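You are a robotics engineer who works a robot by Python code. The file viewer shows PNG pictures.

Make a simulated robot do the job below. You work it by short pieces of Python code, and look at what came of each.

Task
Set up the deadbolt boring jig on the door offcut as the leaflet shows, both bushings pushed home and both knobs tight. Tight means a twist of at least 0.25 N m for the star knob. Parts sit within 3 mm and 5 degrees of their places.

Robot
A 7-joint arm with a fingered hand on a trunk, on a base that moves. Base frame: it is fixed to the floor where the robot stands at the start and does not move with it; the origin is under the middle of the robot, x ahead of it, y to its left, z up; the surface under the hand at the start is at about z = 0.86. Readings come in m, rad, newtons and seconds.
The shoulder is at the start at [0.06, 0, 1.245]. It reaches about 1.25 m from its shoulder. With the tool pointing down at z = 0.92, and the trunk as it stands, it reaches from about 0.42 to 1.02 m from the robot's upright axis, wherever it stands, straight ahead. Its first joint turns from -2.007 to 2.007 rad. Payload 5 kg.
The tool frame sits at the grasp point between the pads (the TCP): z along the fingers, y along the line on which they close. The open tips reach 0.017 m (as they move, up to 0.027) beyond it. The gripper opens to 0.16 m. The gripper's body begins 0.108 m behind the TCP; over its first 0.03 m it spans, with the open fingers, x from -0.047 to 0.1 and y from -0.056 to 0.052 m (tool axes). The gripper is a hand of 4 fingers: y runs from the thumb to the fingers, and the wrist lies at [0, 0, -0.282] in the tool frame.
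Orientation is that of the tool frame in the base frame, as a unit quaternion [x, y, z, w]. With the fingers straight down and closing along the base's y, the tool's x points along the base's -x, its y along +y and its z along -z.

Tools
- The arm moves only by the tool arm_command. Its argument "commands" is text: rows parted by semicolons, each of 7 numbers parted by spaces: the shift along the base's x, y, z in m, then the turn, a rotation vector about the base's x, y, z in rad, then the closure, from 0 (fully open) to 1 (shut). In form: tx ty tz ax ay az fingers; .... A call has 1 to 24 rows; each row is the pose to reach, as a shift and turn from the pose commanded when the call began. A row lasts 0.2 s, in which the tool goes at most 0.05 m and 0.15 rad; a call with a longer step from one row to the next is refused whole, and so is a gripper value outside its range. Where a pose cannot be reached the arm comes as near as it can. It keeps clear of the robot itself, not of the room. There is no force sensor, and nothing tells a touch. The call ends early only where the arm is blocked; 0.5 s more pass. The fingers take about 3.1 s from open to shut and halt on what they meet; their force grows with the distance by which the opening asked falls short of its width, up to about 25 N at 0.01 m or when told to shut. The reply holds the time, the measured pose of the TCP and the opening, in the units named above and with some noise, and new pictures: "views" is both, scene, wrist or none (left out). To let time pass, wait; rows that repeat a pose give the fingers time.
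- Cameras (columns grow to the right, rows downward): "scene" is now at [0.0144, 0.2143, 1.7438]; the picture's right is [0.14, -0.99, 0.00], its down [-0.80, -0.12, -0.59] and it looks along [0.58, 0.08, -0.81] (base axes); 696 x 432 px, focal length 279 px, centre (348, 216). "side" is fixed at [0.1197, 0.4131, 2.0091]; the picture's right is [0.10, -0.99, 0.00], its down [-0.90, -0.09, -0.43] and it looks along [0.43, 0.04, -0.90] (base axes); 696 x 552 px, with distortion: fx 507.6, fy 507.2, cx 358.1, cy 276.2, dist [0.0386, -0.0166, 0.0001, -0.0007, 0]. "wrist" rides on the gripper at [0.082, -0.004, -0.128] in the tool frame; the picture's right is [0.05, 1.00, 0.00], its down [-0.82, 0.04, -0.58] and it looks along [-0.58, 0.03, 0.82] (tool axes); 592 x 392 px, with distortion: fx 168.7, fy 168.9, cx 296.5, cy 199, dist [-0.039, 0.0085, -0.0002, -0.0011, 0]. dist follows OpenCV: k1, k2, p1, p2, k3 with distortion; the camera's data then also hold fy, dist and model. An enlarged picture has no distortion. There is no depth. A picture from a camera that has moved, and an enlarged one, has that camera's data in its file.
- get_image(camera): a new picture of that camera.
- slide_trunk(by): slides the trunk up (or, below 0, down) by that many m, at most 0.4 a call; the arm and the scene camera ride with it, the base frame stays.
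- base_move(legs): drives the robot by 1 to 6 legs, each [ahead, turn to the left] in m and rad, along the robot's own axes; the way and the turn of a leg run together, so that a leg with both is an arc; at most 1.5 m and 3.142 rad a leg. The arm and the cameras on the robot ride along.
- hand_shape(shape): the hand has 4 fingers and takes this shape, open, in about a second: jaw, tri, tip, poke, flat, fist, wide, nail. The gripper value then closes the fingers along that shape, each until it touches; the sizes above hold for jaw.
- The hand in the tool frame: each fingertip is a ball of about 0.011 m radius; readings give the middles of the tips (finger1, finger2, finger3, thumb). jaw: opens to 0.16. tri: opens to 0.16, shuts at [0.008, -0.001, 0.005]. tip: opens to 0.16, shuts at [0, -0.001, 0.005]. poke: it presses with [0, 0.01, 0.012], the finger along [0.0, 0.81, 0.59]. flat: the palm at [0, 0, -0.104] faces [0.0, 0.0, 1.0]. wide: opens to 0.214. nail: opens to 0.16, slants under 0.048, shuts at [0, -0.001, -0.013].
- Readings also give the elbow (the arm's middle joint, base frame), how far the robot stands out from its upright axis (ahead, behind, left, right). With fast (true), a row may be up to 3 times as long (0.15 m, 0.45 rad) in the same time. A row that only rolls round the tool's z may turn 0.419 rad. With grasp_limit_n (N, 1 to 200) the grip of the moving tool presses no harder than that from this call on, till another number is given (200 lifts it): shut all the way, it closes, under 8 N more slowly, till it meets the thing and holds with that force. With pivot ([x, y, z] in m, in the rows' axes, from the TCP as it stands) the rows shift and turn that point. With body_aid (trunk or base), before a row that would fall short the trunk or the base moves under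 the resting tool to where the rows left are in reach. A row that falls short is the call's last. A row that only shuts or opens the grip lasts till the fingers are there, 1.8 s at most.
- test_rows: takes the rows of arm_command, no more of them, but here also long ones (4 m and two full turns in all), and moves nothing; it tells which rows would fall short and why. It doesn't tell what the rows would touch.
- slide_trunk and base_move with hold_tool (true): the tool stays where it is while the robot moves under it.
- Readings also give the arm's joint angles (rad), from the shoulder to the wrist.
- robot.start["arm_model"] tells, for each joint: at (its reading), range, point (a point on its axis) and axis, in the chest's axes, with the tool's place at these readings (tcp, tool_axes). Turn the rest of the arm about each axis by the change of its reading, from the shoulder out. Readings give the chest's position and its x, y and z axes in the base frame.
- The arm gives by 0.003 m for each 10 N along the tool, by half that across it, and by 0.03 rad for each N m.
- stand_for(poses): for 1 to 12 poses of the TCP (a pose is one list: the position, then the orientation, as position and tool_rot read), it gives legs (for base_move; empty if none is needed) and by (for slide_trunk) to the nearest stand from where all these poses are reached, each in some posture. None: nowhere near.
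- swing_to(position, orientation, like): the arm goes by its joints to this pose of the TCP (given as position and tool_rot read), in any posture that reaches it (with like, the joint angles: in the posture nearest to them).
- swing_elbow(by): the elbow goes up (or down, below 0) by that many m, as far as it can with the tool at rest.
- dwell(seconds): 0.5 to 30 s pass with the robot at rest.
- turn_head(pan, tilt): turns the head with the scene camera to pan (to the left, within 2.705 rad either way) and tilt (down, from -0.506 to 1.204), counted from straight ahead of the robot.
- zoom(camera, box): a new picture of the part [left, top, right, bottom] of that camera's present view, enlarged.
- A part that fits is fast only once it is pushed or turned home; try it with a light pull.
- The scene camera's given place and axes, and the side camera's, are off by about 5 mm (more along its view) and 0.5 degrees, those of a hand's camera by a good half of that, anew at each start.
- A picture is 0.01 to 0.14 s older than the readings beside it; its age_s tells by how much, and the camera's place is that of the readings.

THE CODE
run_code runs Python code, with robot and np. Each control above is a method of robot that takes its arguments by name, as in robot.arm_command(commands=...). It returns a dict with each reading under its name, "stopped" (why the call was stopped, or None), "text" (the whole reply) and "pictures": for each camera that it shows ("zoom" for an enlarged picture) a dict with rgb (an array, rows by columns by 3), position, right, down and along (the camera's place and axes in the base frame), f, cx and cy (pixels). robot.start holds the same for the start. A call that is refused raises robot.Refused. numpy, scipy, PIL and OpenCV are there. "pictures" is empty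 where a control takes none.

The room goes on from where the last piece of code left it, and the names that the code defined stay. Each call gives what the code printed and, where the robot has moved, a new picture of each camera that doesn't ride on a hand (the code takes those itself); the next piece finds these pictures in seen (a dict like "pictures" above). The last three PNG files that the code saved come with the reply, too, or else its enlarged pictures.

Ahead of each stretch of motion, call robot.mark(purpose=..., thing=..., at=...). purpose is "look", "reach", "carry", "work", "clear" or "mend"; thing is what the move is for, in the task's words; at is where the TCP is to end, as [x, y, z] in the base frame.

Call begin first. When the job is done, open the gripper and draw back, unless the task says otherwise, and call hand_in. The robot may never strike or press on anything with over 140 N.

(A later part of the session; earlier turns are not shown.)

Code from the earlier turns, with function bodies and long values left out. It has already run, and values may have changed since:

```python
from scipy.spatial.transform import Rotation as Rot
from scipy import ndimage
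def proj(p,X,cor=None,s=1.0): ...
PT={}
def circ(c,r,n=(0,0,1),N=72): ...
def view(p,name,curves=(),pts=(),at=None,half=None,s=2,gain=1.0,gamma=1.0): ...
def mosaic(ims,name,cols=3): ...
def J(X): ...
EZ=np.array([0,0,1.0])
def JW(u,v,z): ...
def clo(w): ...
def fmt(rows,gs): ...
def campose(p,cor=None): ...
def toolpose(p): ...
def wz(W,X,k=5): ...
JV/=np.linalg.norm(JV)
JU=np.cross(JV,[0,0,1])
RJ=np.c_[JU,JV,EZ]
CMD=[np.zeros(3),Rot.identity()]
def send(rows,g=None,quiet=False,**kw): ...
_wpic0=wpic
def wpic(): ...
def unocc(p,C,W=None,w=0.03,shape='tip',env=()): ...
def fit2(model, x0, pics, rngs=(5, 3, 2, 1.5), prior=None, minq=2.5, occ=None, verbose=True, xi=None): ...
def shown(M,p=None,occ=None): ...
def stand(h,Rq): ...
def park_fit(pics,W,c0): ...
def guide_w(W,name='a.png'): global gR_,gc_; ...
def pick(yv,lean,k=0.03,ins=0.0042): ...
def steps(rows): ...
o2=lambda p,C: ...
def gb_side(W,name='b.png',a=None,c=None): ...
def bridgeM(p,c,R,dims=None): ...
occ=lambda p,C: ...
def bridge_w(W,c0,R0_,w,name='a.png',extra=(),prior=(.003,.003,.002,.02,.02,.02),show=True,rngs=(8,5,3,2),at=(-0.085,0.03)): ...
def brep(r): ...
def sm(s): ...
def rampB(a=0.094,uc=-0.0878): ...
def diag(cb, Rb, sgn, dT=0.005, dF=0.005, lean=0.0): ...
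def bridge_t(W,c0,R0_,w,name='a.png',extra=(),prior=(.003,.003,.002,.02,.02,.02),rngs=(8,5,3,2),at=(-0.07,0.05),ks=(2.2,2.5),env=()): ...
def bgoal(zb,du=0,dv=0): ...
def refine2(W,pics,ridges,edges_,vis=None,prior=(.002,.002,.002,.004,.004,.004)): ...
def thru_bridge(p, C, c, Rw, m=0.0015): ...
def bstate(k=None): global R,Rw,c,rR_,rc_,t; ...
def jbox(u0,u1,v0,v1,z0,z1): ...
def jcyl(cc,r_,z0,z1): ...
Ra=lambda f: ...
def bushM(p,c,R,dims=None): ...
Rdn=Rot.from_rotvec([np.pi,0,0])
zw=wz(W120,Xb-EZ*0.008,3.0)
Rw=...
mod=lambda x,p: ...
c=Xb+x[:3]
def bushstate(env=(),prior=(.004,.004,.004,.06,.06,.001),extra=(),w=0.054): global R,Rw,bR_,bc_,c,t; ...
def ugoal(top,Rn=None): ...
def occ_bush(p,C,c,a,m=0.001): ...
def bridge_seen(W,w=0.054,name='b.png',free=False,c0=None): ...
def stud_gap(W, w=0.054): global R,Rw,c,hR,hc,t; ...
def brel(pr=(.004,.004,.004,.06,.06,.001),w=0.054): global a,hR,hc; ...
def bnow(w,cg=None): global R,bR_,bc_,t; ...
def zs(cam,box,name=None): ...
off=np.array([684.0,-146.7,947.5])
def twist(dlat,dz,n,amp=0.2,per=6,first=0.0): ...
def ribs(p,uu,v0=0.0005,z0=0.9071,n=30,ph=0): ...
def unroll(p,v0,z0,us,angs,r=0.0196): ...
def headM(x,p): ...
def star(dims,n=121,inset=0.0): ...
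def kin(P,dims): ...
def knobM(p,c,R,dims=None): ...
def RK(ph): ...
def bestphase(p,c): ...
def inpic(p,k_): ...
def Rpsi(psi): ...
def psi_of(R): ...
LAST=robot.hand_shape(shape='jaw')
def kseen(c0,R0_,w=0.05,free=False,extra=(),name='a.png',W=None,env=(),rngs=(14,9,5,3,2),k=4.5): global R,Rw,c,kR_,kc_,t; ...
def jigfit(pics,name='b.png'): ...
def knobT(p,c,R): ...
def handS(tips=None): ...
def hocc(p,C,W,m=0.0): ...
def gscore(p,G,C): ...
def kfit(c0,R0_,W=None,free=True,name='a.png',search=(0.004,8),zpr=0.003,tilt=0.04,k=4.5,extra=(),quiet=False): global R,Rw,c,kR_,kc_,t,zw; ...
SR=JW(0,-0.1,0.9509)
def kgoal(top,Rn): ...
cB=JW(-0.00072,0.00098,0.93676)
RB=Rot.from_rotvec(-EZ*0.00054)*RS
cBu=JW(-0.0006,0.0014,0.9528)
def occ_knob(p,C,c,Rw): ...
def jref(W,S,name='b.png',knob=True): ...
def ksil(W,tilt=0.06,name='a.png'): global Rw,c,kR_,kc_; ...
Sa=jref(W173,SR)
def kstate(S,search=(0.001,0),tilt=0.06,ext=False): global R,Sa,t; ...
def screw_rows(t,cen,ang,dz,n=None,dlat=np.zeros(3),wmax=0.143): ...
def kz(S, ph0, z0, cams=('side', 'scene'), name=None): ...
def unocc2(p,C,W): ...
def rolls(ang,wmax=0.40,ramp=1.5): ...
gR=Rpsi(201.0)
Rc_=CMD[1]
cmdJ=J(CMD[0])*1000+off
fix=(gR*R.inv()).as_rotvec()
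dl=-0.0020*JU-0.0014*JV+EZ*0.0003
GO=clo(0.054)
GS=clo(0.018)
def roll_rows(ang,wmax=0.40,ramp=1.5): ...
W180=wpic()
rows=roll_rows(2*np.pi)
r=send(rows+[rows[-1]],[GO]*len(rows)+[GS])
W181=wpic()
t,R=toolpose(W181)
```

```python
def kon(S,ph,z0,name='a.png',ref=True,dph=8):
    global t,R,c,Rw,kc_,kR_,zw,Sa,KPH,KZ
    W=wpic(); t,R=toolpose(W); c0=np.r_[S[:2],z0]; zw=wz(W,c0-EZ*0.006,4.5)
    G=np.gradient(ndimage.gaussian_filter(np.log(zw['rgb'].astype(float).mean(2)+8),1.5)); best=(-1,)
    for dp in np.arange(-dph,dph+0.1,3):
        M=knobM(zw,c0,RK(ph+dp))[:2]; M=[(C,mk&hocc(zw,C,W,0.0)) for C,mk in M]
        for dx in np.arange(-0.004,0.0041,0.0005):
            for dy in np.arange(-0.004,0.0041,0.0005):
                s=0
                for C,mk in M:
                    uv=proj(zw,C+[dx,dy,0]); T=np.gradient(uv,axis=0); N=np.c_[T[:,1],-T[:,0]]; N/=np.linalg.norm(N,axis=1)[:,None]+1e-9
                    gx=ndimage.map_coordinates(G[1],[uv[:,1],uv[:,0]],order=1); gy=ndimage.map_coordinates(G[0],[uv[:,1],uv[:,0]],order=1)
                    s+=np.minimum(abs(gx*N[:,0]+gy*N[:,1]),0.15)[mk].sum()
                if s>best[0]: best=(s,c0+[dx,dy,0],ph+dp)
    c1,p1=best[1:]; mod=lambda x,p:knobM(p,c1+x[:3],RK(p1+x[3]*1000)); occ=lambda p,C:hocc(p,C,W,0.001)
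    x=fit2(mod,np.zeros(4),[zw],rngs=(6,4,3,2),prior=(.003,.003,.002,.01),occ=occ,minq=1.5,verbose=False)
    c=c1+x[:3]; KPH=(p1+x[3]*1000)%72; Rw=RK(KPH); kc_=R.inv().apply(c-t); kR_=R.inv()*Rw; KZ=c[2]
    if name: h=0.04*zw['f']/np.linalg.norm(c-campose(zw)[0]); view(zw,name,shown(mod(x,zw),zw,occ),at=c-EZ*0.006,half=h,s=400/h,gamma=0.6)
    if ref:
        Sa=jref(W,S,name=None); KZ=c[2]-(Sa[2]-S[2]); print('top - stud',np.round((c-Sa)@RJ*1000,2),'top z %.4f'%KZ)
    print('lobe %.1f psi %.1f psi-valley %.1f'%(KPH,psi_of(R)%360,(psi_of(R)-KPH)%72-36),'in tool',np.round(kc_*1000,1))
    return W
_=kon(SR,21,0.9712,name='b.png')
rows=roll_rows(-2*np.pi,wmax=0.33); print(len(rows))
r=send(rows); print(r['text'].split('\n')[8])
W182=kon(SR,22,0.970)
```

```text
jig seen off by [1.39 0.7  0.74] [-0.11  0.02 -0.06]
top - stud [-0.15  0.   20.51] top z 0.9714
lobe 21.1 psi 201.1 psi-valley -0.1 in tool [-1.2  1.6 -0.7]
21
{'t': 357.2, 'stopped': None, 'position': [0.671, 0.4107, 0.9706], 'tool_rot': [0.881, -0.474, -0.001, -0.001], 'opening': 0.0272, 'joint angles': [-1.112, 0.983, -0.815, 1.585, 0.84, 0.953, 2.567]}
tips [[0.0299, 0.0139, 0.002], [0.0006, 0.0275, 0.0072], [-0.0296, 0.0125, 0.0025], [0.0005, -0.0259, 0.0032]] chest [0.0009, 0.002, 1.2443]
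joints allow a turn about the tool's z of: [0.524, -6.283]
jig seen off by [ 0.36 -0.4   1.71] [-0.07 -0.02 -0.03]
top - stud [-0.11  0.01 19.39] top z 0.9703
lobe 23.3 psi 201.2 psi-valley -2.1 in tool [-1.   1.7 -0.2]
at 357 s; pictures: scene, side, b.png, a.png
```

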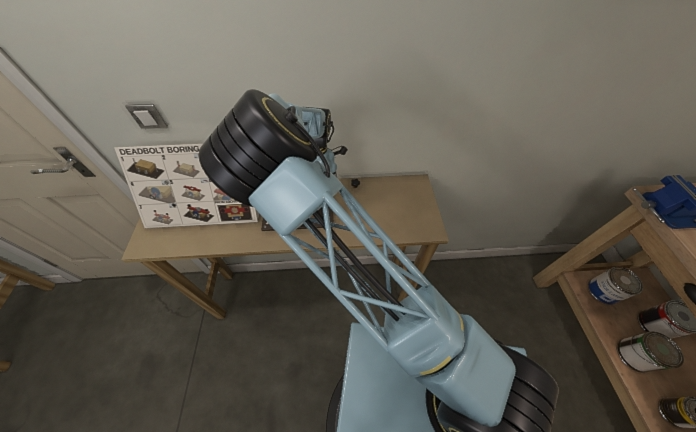

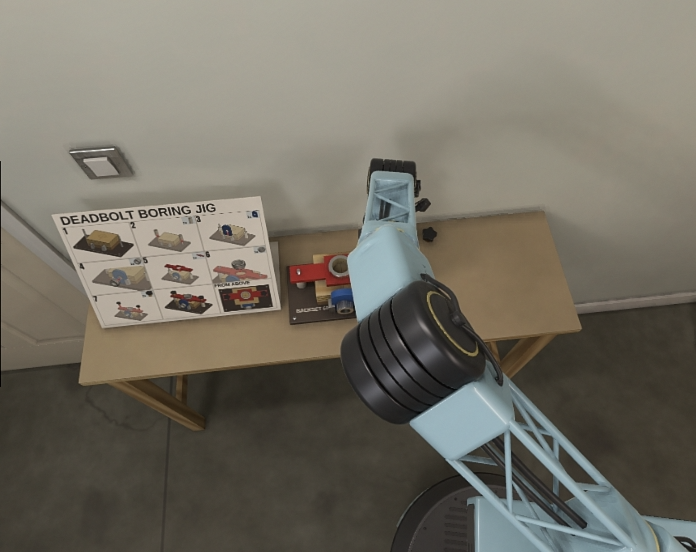

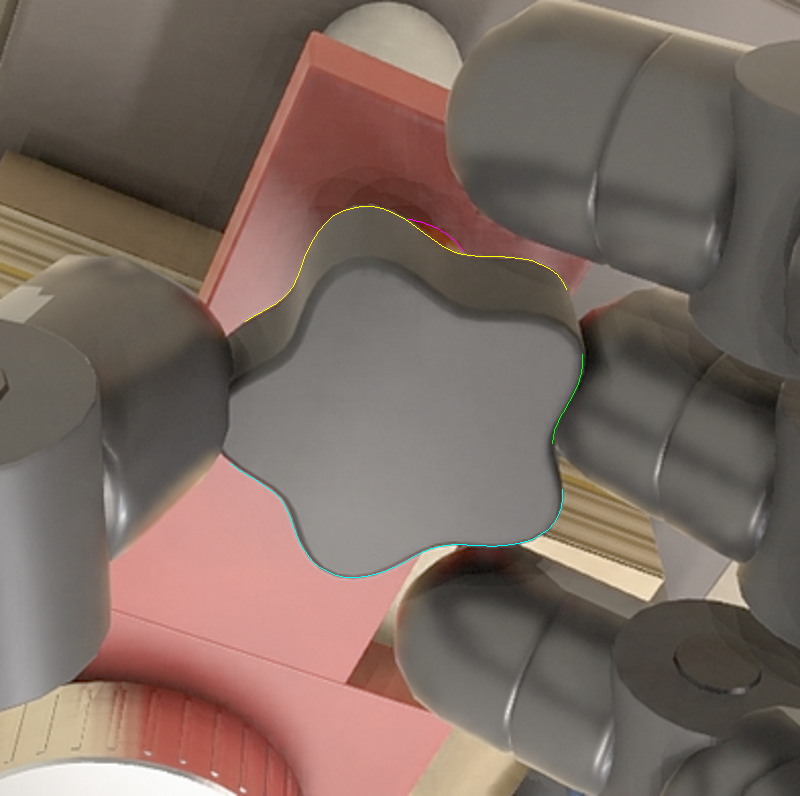

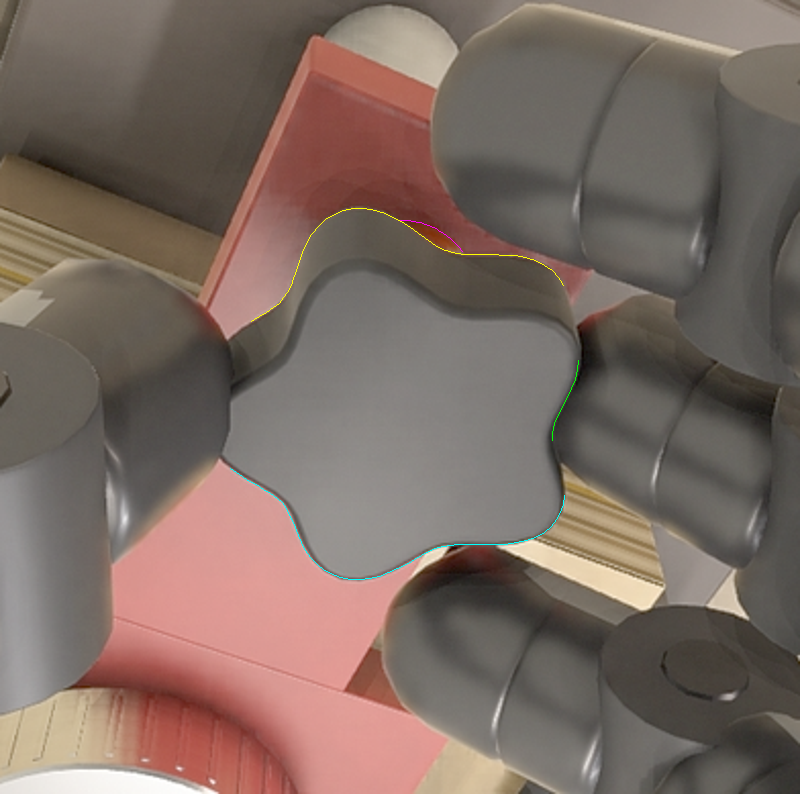

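```python
def windback(ang,dl,close=True):
    a_=rolls(ang,0.40,1.5); rows=[np.zeros(6)]+[np.r_[dl,EZ*x] for x in a_]
    assert a_[0]<0.15
    gs=[GO]*len(rows)
    if close: rows.append(rows[-1]); gs.append(GS)
    return send(rows,gs)
r=windback(np.radians(362),-EZ*0.0015)
r=send(roll_rows(-2*np.pi,wmax=0.33)); print(r['text'].split('\n')[8])
W183=kon(SR,25,0.969)
```

```text
{'t': 363.8, 'stopped': None, 'position': [0.672, 0.4102, 0.9696], 'tool_rot': [0.887, -0.461, 0.001, 0.002], 'opening': 0.0313, 'joint angles': [-0.171, 0.915, 0.641, 1.585, -0.668, 0.874, -2.686]}
tips [[0.0301, 0.0155, 0.003], [-0.0001, 0.0286, 0.0058], [-0.0299, 0.0161, 0.0033], [-0.0003, -0.0268, 0.0034]] chest [0.001, 0.002, 1.2447]
{'t': 368.5, 'stopped': None, 'position': [0.6722, 0.4101, 0.9699], 'tool_rot': [0.888, -0.46, -0.002, -0.001], 'opening': 0.0257, 'joint angles': [-1.114, 0.986, -0.817, 1.585, 0.845, 0.955, 2.531]}
tips [[0.0298, 0.0151, 0.0039], [0.0004, 0.0272, 0.0073], [-0.0294, 0.014, 0.0043], [-0.0004, -0.0272, 0.0039]] chest [0.0006, 0.0023, 1.2445]
joints allow a turn about the tool's z of: [0.524, -6.283]
jig seen off by [0.84 0.21 0.74] [-0.01  0.11 -0.04]
top - stud [-0.07 -0.09 18.28] top z 0.9692
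lobe 25.4 psi 203.1 psi-valley -2.3 in tool [-0.1  1.5 -0.2]
at 368 s; pictures: scene, side, a.png
```

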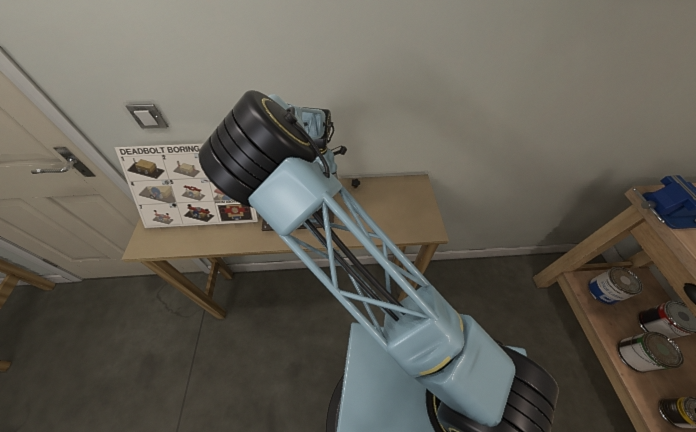

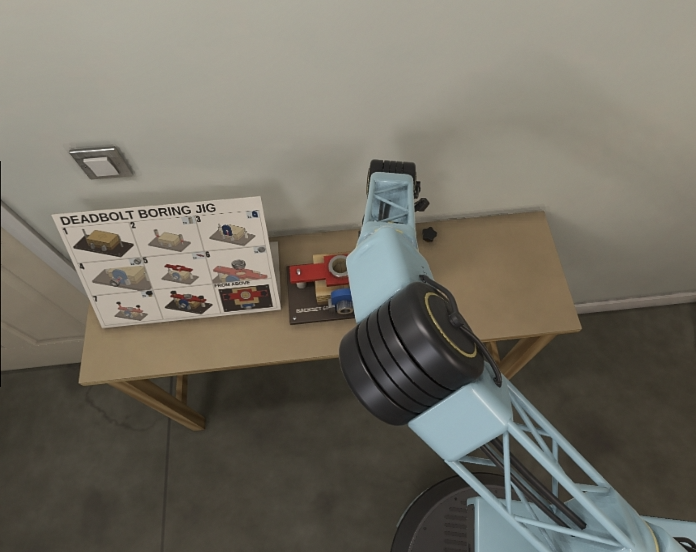

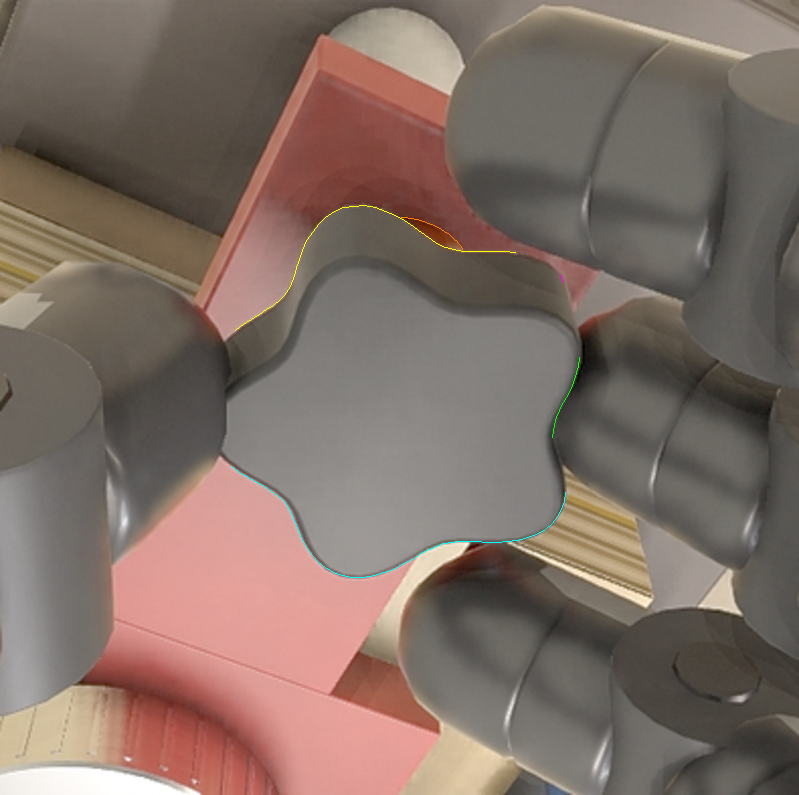

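```python
r=windback(np.radians(362),-EZ*0.0014)
rows=roll_rows(-2*np.pi,wmax=0.30,ramp=3); print(len(rows))
r=send(rows); print(r['text'].split('\n')[8])
W184=kon(SR,28,0.968,dph=15)
```

```text
{'t': 375.3, 'stopped': None, 'position': [0.6715, 0.4108, 0.9696], 'tool_rot': [0.896, -0.444, -0.003, 0.001], 'opening': 0.0268, 'joint angles': [-0.162, 0.92, 0.651, 1.58, -0.67, 0.883, -2.724]}
tips [[0.0301, 0.0106, 0.002], [-0.0006, 0.0267, 0.0072], [-0.0295, 0.0109, 0.0025], [0.0, -0.0269, 0.0021]] chest [0.0009, 0.0019, 1.2444]
24
{'t': 380.6, 'stopped': None, 'position': [0.6705, 0.4099, 0.9692], 'tool_rot': [0.897, -0.442, 0.0, 0.0], 'opening': 0.0259, 'joint angles': [-1.108, 0.983, -0.805, 1.587, 0.834, 0.946, 2.499]}
tips [[0.0295, 0.0116, 0.0027], [-0.0006, 0.0267, 0.0072], [-0.0296, 0.0129, 0.0028], [-0.0004, -0.0275, 0.0032]] chest [0.0001, 0.0017, 1.2438]
joints allow a turn about the tool's z of: [0.698, -6.283]
jig seen off by [ 1.02  0.89 -0.67] [ 0.03  0.01 -0.06]
top - stud [-0.16 -0.06 16.93] top z 0.9678
lobe 28.0 psi 205.3 psi-valley -2.7 in tool [ 0.1  1.2 -0.6]
at 381 s; pictures: scene, side, a.png
```

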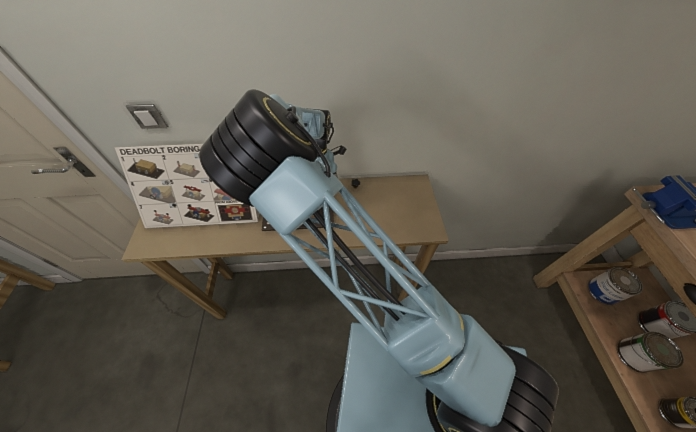

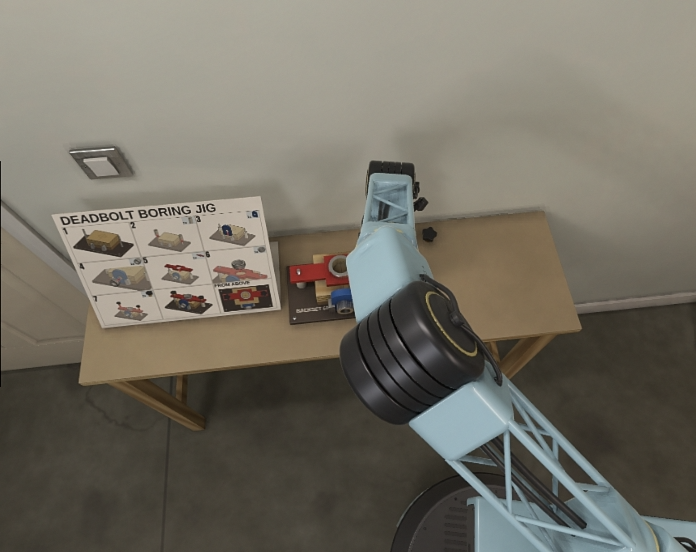

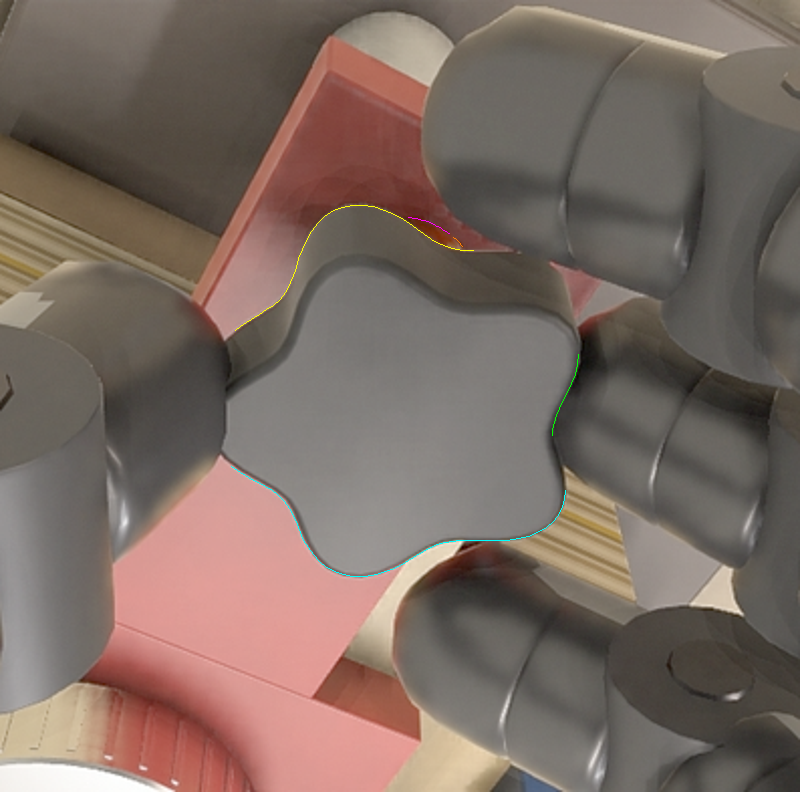

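```python
rows=roll_rows(-np.radians(32),wmax=0.13,ramp=1); print(len(rows))
r=send(rows); print(r['text'].split('\n')[8])
W185=kon(SR,28-26,0.9677,dph=15)
```

```text
6
{'t': 382.2, 'stopped': None, 'position': [0.6709, 0.41, 0.9679], 'tool_rot': [0.741, -0.672, -0.002, 0.0], 'opening': 0.0259, 'joint angles': [-1.159, 1.035, -0.908, 1.588, 0.937, 1.005, 2.995]}
tips [[0.0295, 0.0116, 0.0027], [-0.0006, 0.0267, 0.0072], [-0.0296, 0.0129, 0.0028], [-0.0004, -0.0275, 0.0032]] chest [-0.0002, 0.0019, 1.2439]
joints allow a turn about the tool's z of: [0.0, -6.283]
jig seen off by [0.56 0.62 0.05] [-0.15 -0.01  0.07]
top - stud [-0.1  -0.25 17.1 ] top z 0.9680
lobe 68.3 psi 173.4 psi-valley -2.8 in tool [ 0.   1.1 -0.7]
at 382 s; pictures: scene, side, a.png
```

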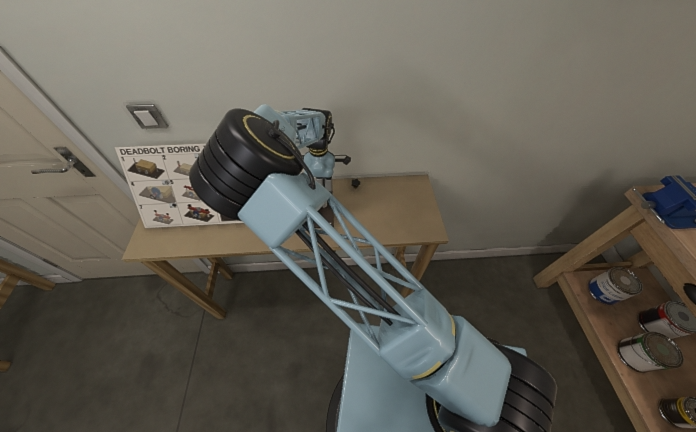

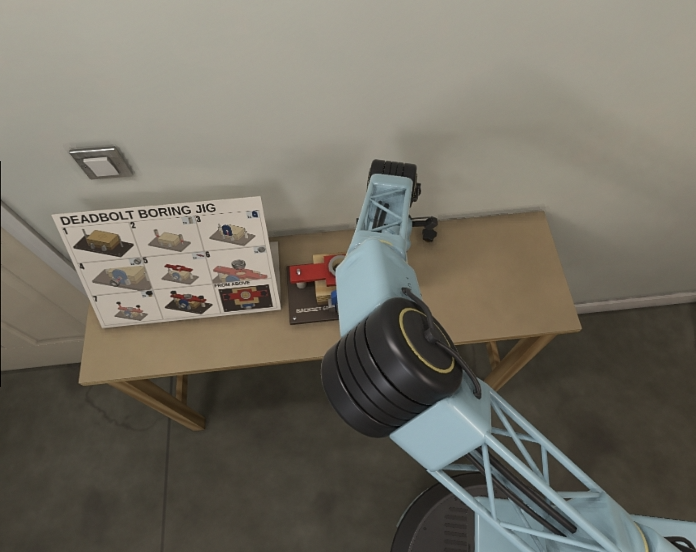

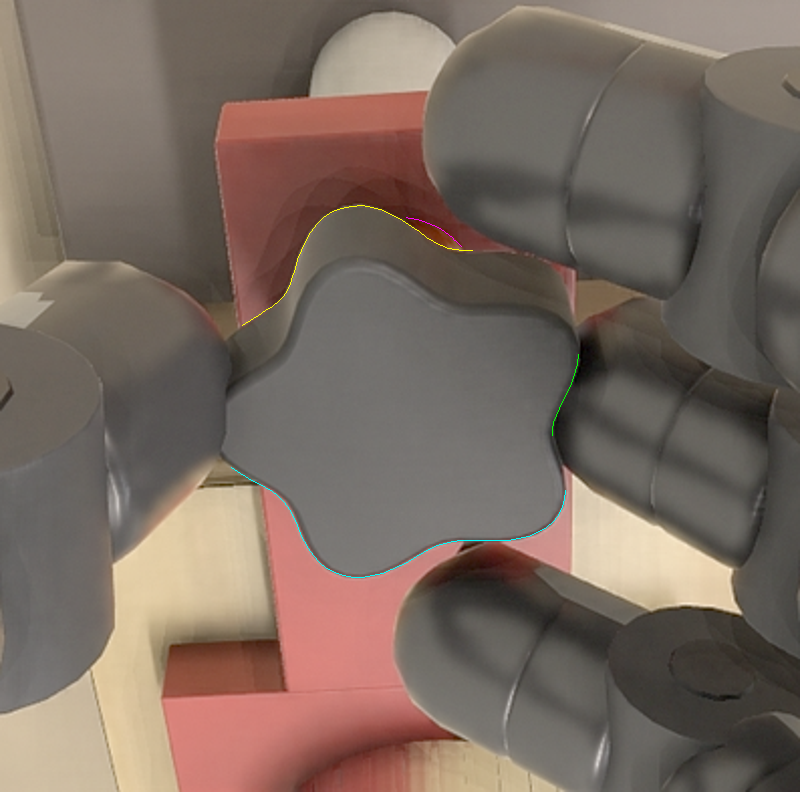

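```python
PSIC=173.0
r=windback(np.radians(363),-EZ*0.0003); PSIC+=3
rows=roll_rows(-np.radians(90),wmax=0.2,ramp=1.5)
r=send(rows); PSIC-=90; print(r['text'].split('\n')[8])
W186=kon(SR,68.3-88,0.9677,dph=15); print('psi cmd',PSIC,'read',psi_of(Rot.from_quat(LAST['tool_rot']))%360)
```

```text
{'t': 389.0, 'stopped': None, 'position': [0.6706, 0.4092, 0.9677], 'tool_rot': [0.756, -0.655, -0.003, 0.001], 'opening': 0.0265, 'joint angles': [-0.227, 0.885, 0.541, 1.583, -0.562, 0.838, -2.293]}
tips [[0.03, 0.0117, 0.0015], [-0.0002, 0.028, 0.0077], [-0.03, 0.0115, 0.0018], [-0.001, -0.0264, 0.0023]] chest [0.0009, -0.001, 1.2444]
{'t': 391.5, 'stopped': None, 'position': [0.6676, 0.4063, 0.9688], 'tool_rot': [-0.076, 0.997, 0.002, -0.004], 'opening': 0.0253, 'joint angles': [-0.468, 0.812, 0.176, 1.597, -0.178, 0.752, -1.004]}
tips [[0.0292, 0.0127, 0.0033], [-0.0002, 0.028, 0.0077], [-0.0303, 0.0117, 0.0033], [0.0, -0.0249, 0.0028]] chest [0.0007, -0.0004, 1.2461]
joints allow a turn about the tool's z of: [4.887, -2.618]
jig seen off by [0.4  0.66 0.8 ] [-0.22  0.03 -0.1 ]
top - stud [-0.7   0.36 16.53] top z 0.9674
lobe 67.1 psi 86.5 psi-valley -16.5 in tool [-1.6  1.4 -0.6]
psi cmd 86.0 read 86.44205737150111
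at 392 s; pictures: scene, side, a.png
```

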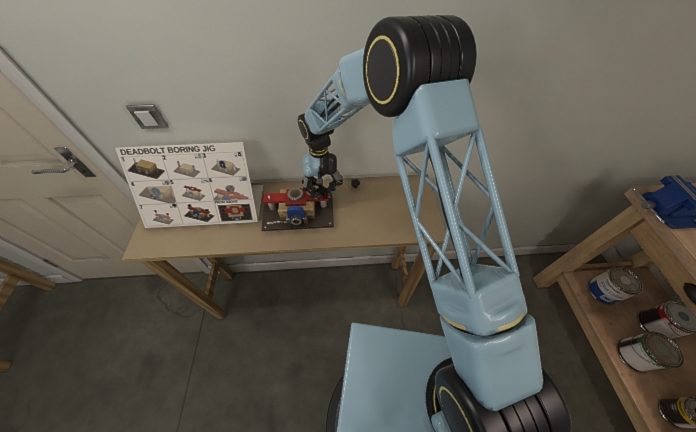

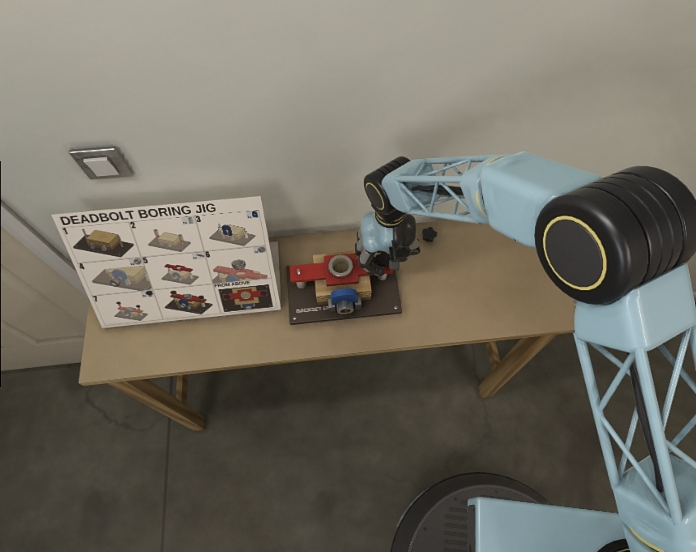

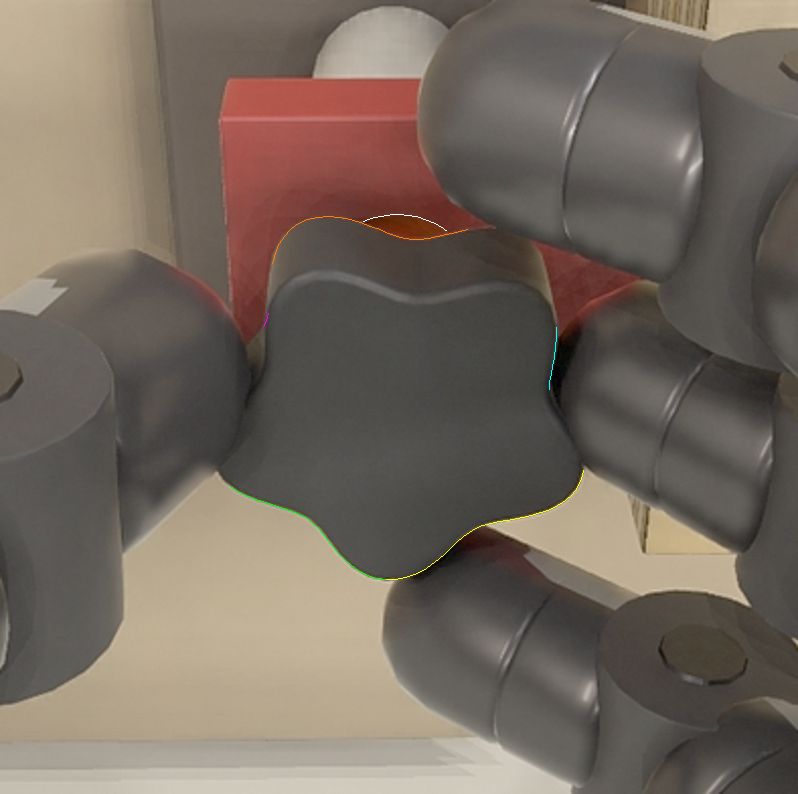

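```python
def twistread(n=8):
    # average several readings of the resting pose (no motion)
    P=[];Q=[]
    for i in range(n):
        W=_wpic0(); t_,R_=toolpose(W); P.append(t_); Q.append(psi_of(R_))
    return np.mean(P,0),np.mean(Q)%360,np.std(Q)
print(twistread(3))
r=send(roll_rows(-np.radians(35),wmax=0.12,ramp=1)); PSIC-=35
W187=kon(SR,67.1-4,0.9674,dph=12); print('psi cmd',PSIC,'read',psi_of(Rot.from_quat(LAST['tool_rot']))%360)
```

```text
(array([0.6675, 0.4073, 0.9676]), np.float64(86.54897875308858), np.float64(0.0))
{'t': 393.4, 'stopped': None, 'position': [0.6694, 0.4093, 0.9674], 'tool_rot': [0.226, 0.974, 0.001, 0.0], 'opening': 0.0246, 'joint angles': [-0.583, 0.803, 0.01, 1.595, -0.007, 0.742, -0.52]}
tips [[0.0292, 0.0127, 0.0033], [-0.0005, 0.0286, 0.0081], [-0.0303, 0.0117, 0.0033], [-0.0003, -0.0257, 0.0046]] chest [0.0011, -0.0001, 1.2458]
jig seen off by [-3.27  0.97 -0.4 ] [ 0.17 -0.02 -2.16]
top - stud [ 2.82  0.13 17.66] top z 0.9686
lobe 55.6 psi 51.8 psi-valley 32.2 in tool [ 0.7 -0.1  0.2]
psi cmd 51.0 read 51.598064773860735
at 393 s; pictures: scene, side, a.png
```

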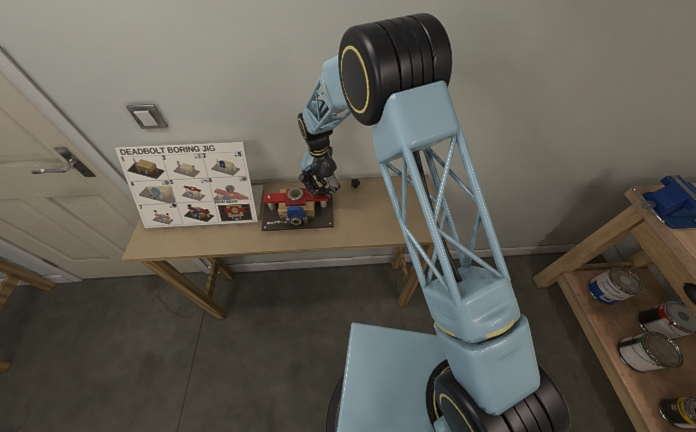

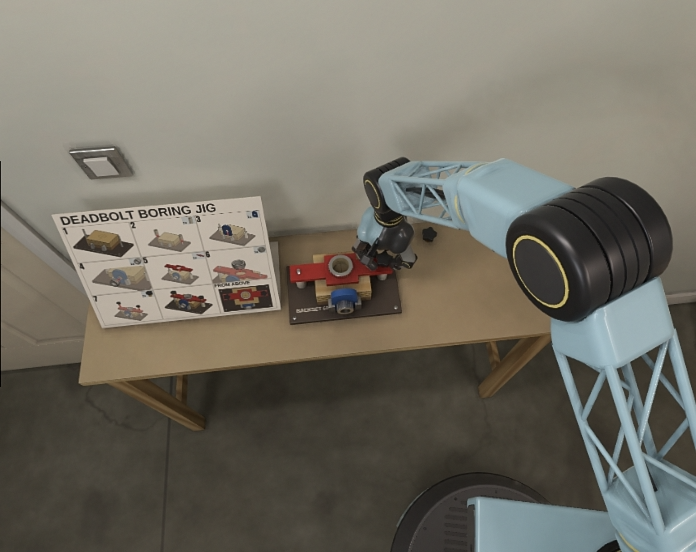

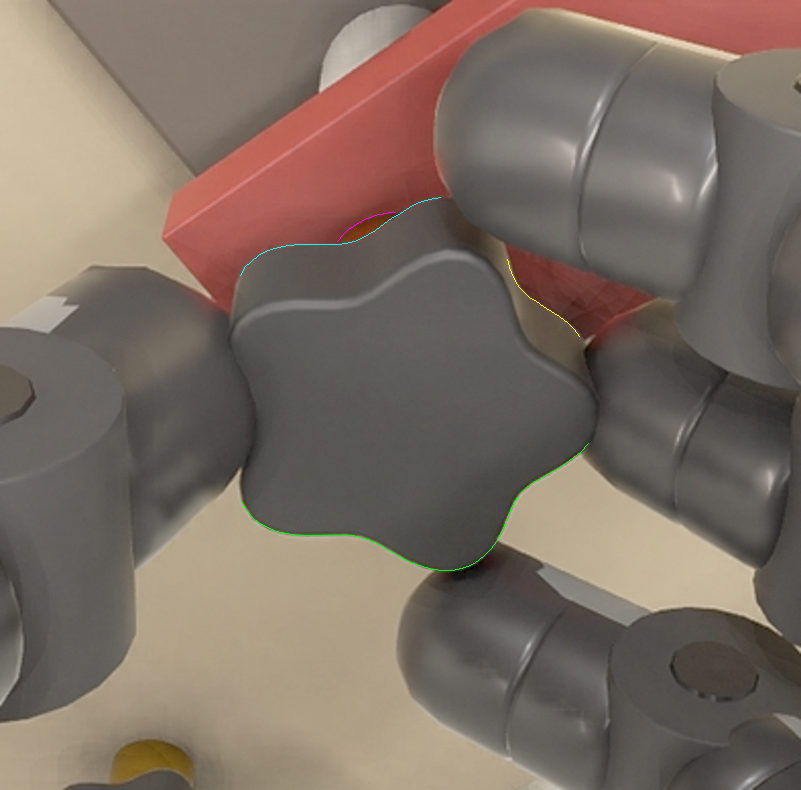

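```python
r=send(roll_rows(-np.radians(22),wmax=0.1,ramp=1)); PSIC-=22
W188=kon(SR,55.6-6,0.9674,dph=12,ref=False); print('psi cmd',PSIC,'read',psi_of(Rot.from_quat(LAST['tool_rot']))%360)
view(wz(W188,SR,1.6),'b.png',s=2,gamma=0.7)
```

```text
{'t': 394.9, 'stopped': None, 'position': [0.6719, 0.4046, 0.9687], 'tool_rot': [0.408, 0.913, 0.0, 0.001], 'opening': 0.0237, 'joint angles': [-0.644, 0.805, -0.084, 1.597, 0.086, 0.742, -0.208]}
tips [[0.0304, 0.014, 0.0038], [0.0001, 0.0259, 0.0073], [-0.0302, 0.0135, 0.0042], [-0.0001, -0.0252, 0.0039]] chest [0.0006, -0.0008, 1.2448]
lobe 55.5 psi 29.7 psi-valley 10.1 in tool [ 6.6  0.5 -0.1]
psi cmd 29.0 read 29.567132892254016
at 395 s; pictures: scene, side, a.png, b.png
```

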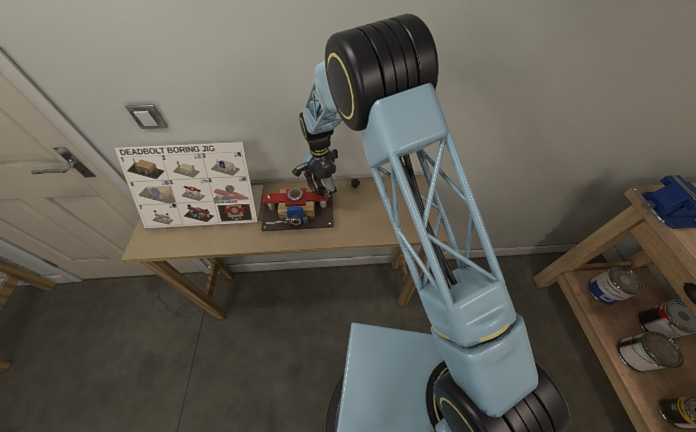

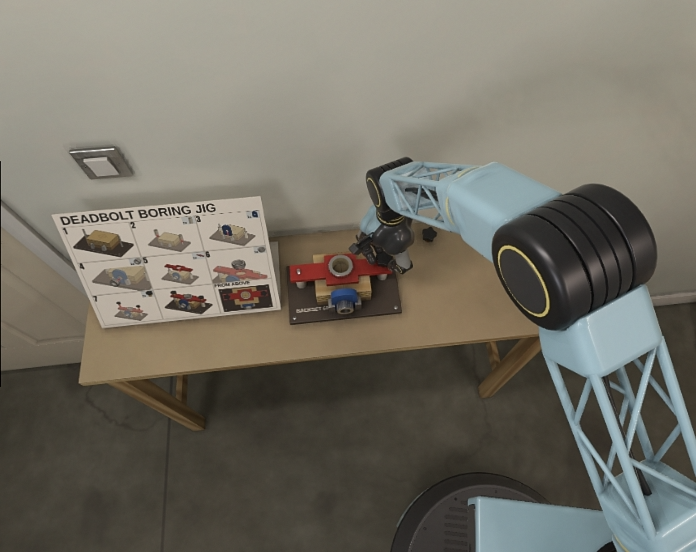

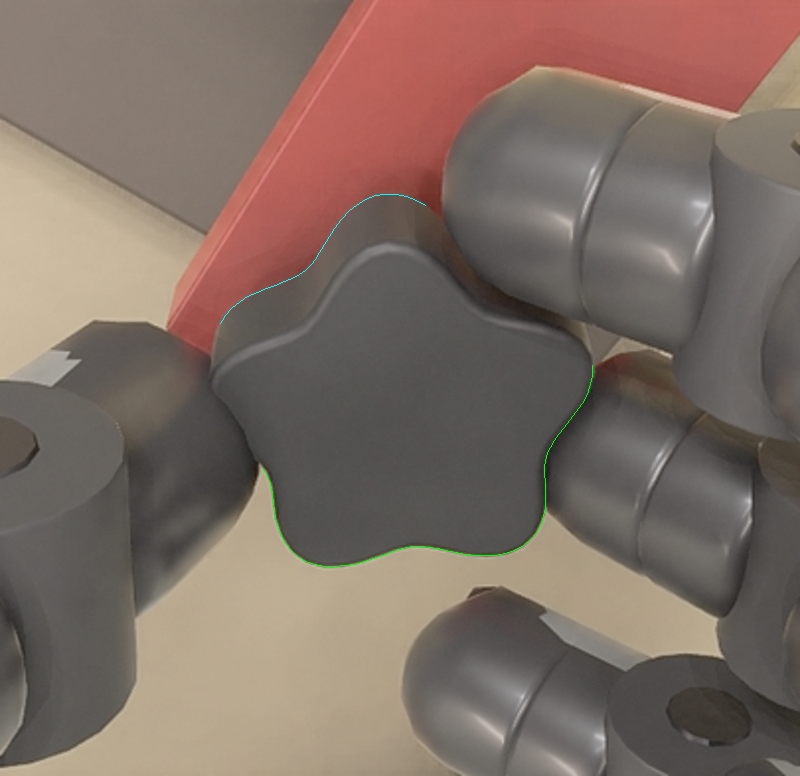

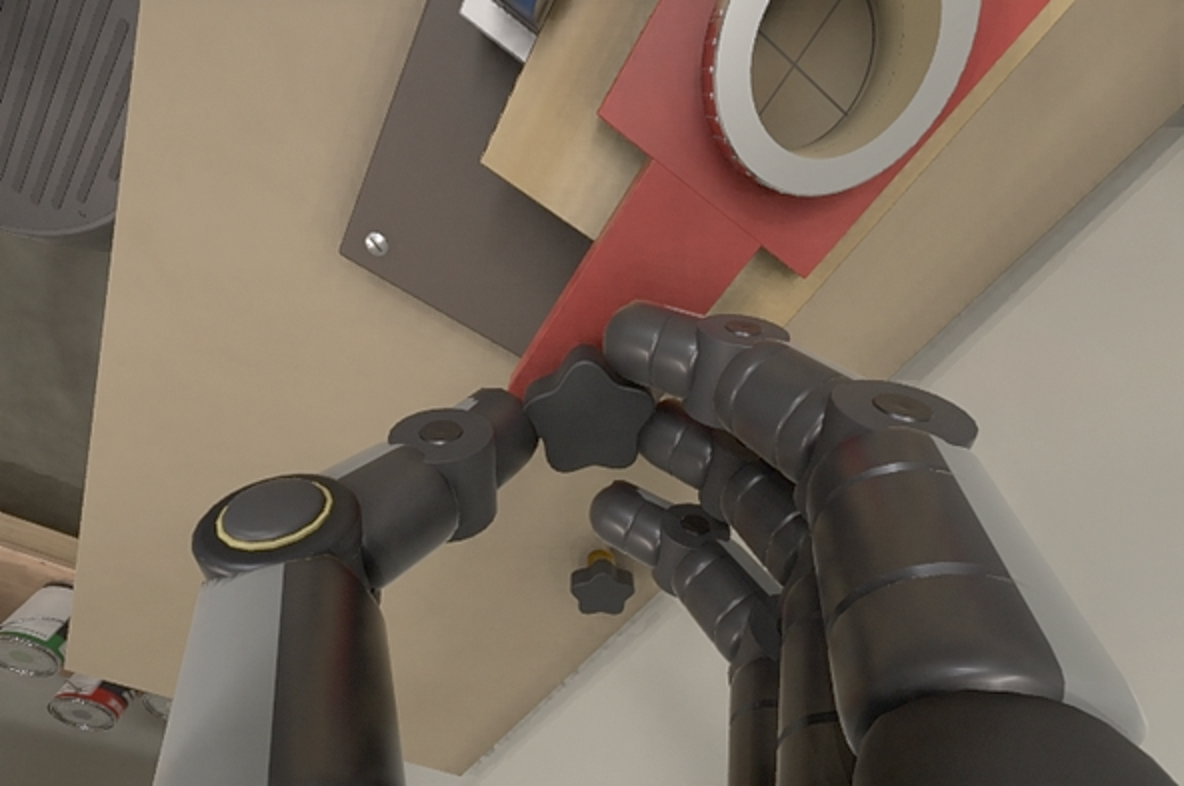

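```python
import cv2
def yaw_between(Wa,Wb,pa,pb):
    # in-plane turn of the camera between two stops, from the jig's static edges
    out=[]
    for W_,p_ in ((Wa,pa),(Wb,pb)):
        out.append(p_)
    return out
def jyaw(W,S):
    pics=[wz(W,JW(0,-0.02,0.94),2.2),wz(W,JW(-0.05,-0.08,0.92),2.2)]
    def statics(p):
        M=bridgeM(p,cB,RB)+bushM(p,cBu,Rdn); nb=len(bridgeM(p,cB,RB)); n2=len(M)
        for k_ in('scrBR','scrFR'): C=circ(np.array(PT[k_]),0.0042,EZ,30); M.append((C,np.ones(len(C),bool)))
        out=[]
        for i,(C,mk) in enumerate(M):
            uv=proj(p,C); H_,W_=p['rgb'].shape[:2]; ok=mk&(uv[:,0]>12)&(uv[:,0]<W_-12)&(uv[:,1]>12)&(uv[:,1]<H_-12)&hocc(p,C,W,0.004)&occ_knob(p,C,c,Rw)
            if i<nb: ok&=occ_bush(p,C,cBu,-EZ)&unocc(p,C,None,env=('guide','studL','studR'))
            if i>=n2: ok&=unocc(p,C,None,env=('guide','bridgeA','bridgeB','block','spR','spL'))
            out.append((C,ok))
        return out
    ST={id(p):statics(p) for p in pics}
    mod=lambda x,p:[(S+x[:3]+Rot.from_rotvec(x[3:]).apply(C-S),mk) for C,mk in ST[id(p)]]
    x=fit2(mod,np.zeros(6),pics,rngs=(7,5,3,2),prior=[.002]*3+[.003]*3,verbose=True)
    t_,R_=toolpose(W); Q=Rot.from_rotvec(x[3:]).inv(); tt=S+Q.apply(t_-S-x[:3])
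    mosaic([view(p,None,shown(mod(x,p)),s=920/p['rgb'].shape[1],gamma=0.7) for p in pics],'c.png',2)
    print('true tool',np.round(J(tt)*1000,2),'psi %.2f'%(psi_of(Q*R_)%360),'z axis',np.round(np.degrees((Q*R_).apply(EZ)@RJ)[:2],2)); return tt,Q*R_
A_=jyaw(W188,SR)
robot.mark(purpose='clear',thing='star knob',at=[float(x) for x in SR+EZ*0.06])
r=send([np.zeros(6)],[GO])
W189=kon(SR,55.5,0.9674,dph=6,ref=False); B_=jyaw(W189,SR)
```

```text
fit [ 0.0002 -0.0002  0.0006 -0.004   0.0054 -0.0049] n [288, 178] med 0.17
true tool [   2.11 -105.64  968.05] psi 29.94 z axis [0.46 0.09]
{'t': 396.3, 'stopped': None, 'position': [0.6685, 0.4095, 0.9685], 'tool_rot': [0.412, 0.911, 0.0, 0.0], 'opening': 0.0554, 'joint angles': [-0.651, 0.805, -0.084, 1.595, 0.089, 0.742, -0.195]}
tips [[0.0304, 0.0361, 0.0057], [-0.0004, 0.0382, 0.0066], [-0.0303, 0.0363, 0.0054], [0.0, -0.0408, 0.0042]] chest [0.0005, 0.0005, 1.2447]
lobe 55.9 psi 29.3 psi-valley 9.4 in tool [ 0.5 -1.  -0.3]
fit [-0.0003  0.0006  0.0001 -0.0041  0.0038 -0.0045] n [300, 204] med 0.16
true tool [  0.58 -99.73 967.73] psi 29.54 z axis [0.38 0.18]
at 396 s; pictures: scene, side, a.png, c.png
```

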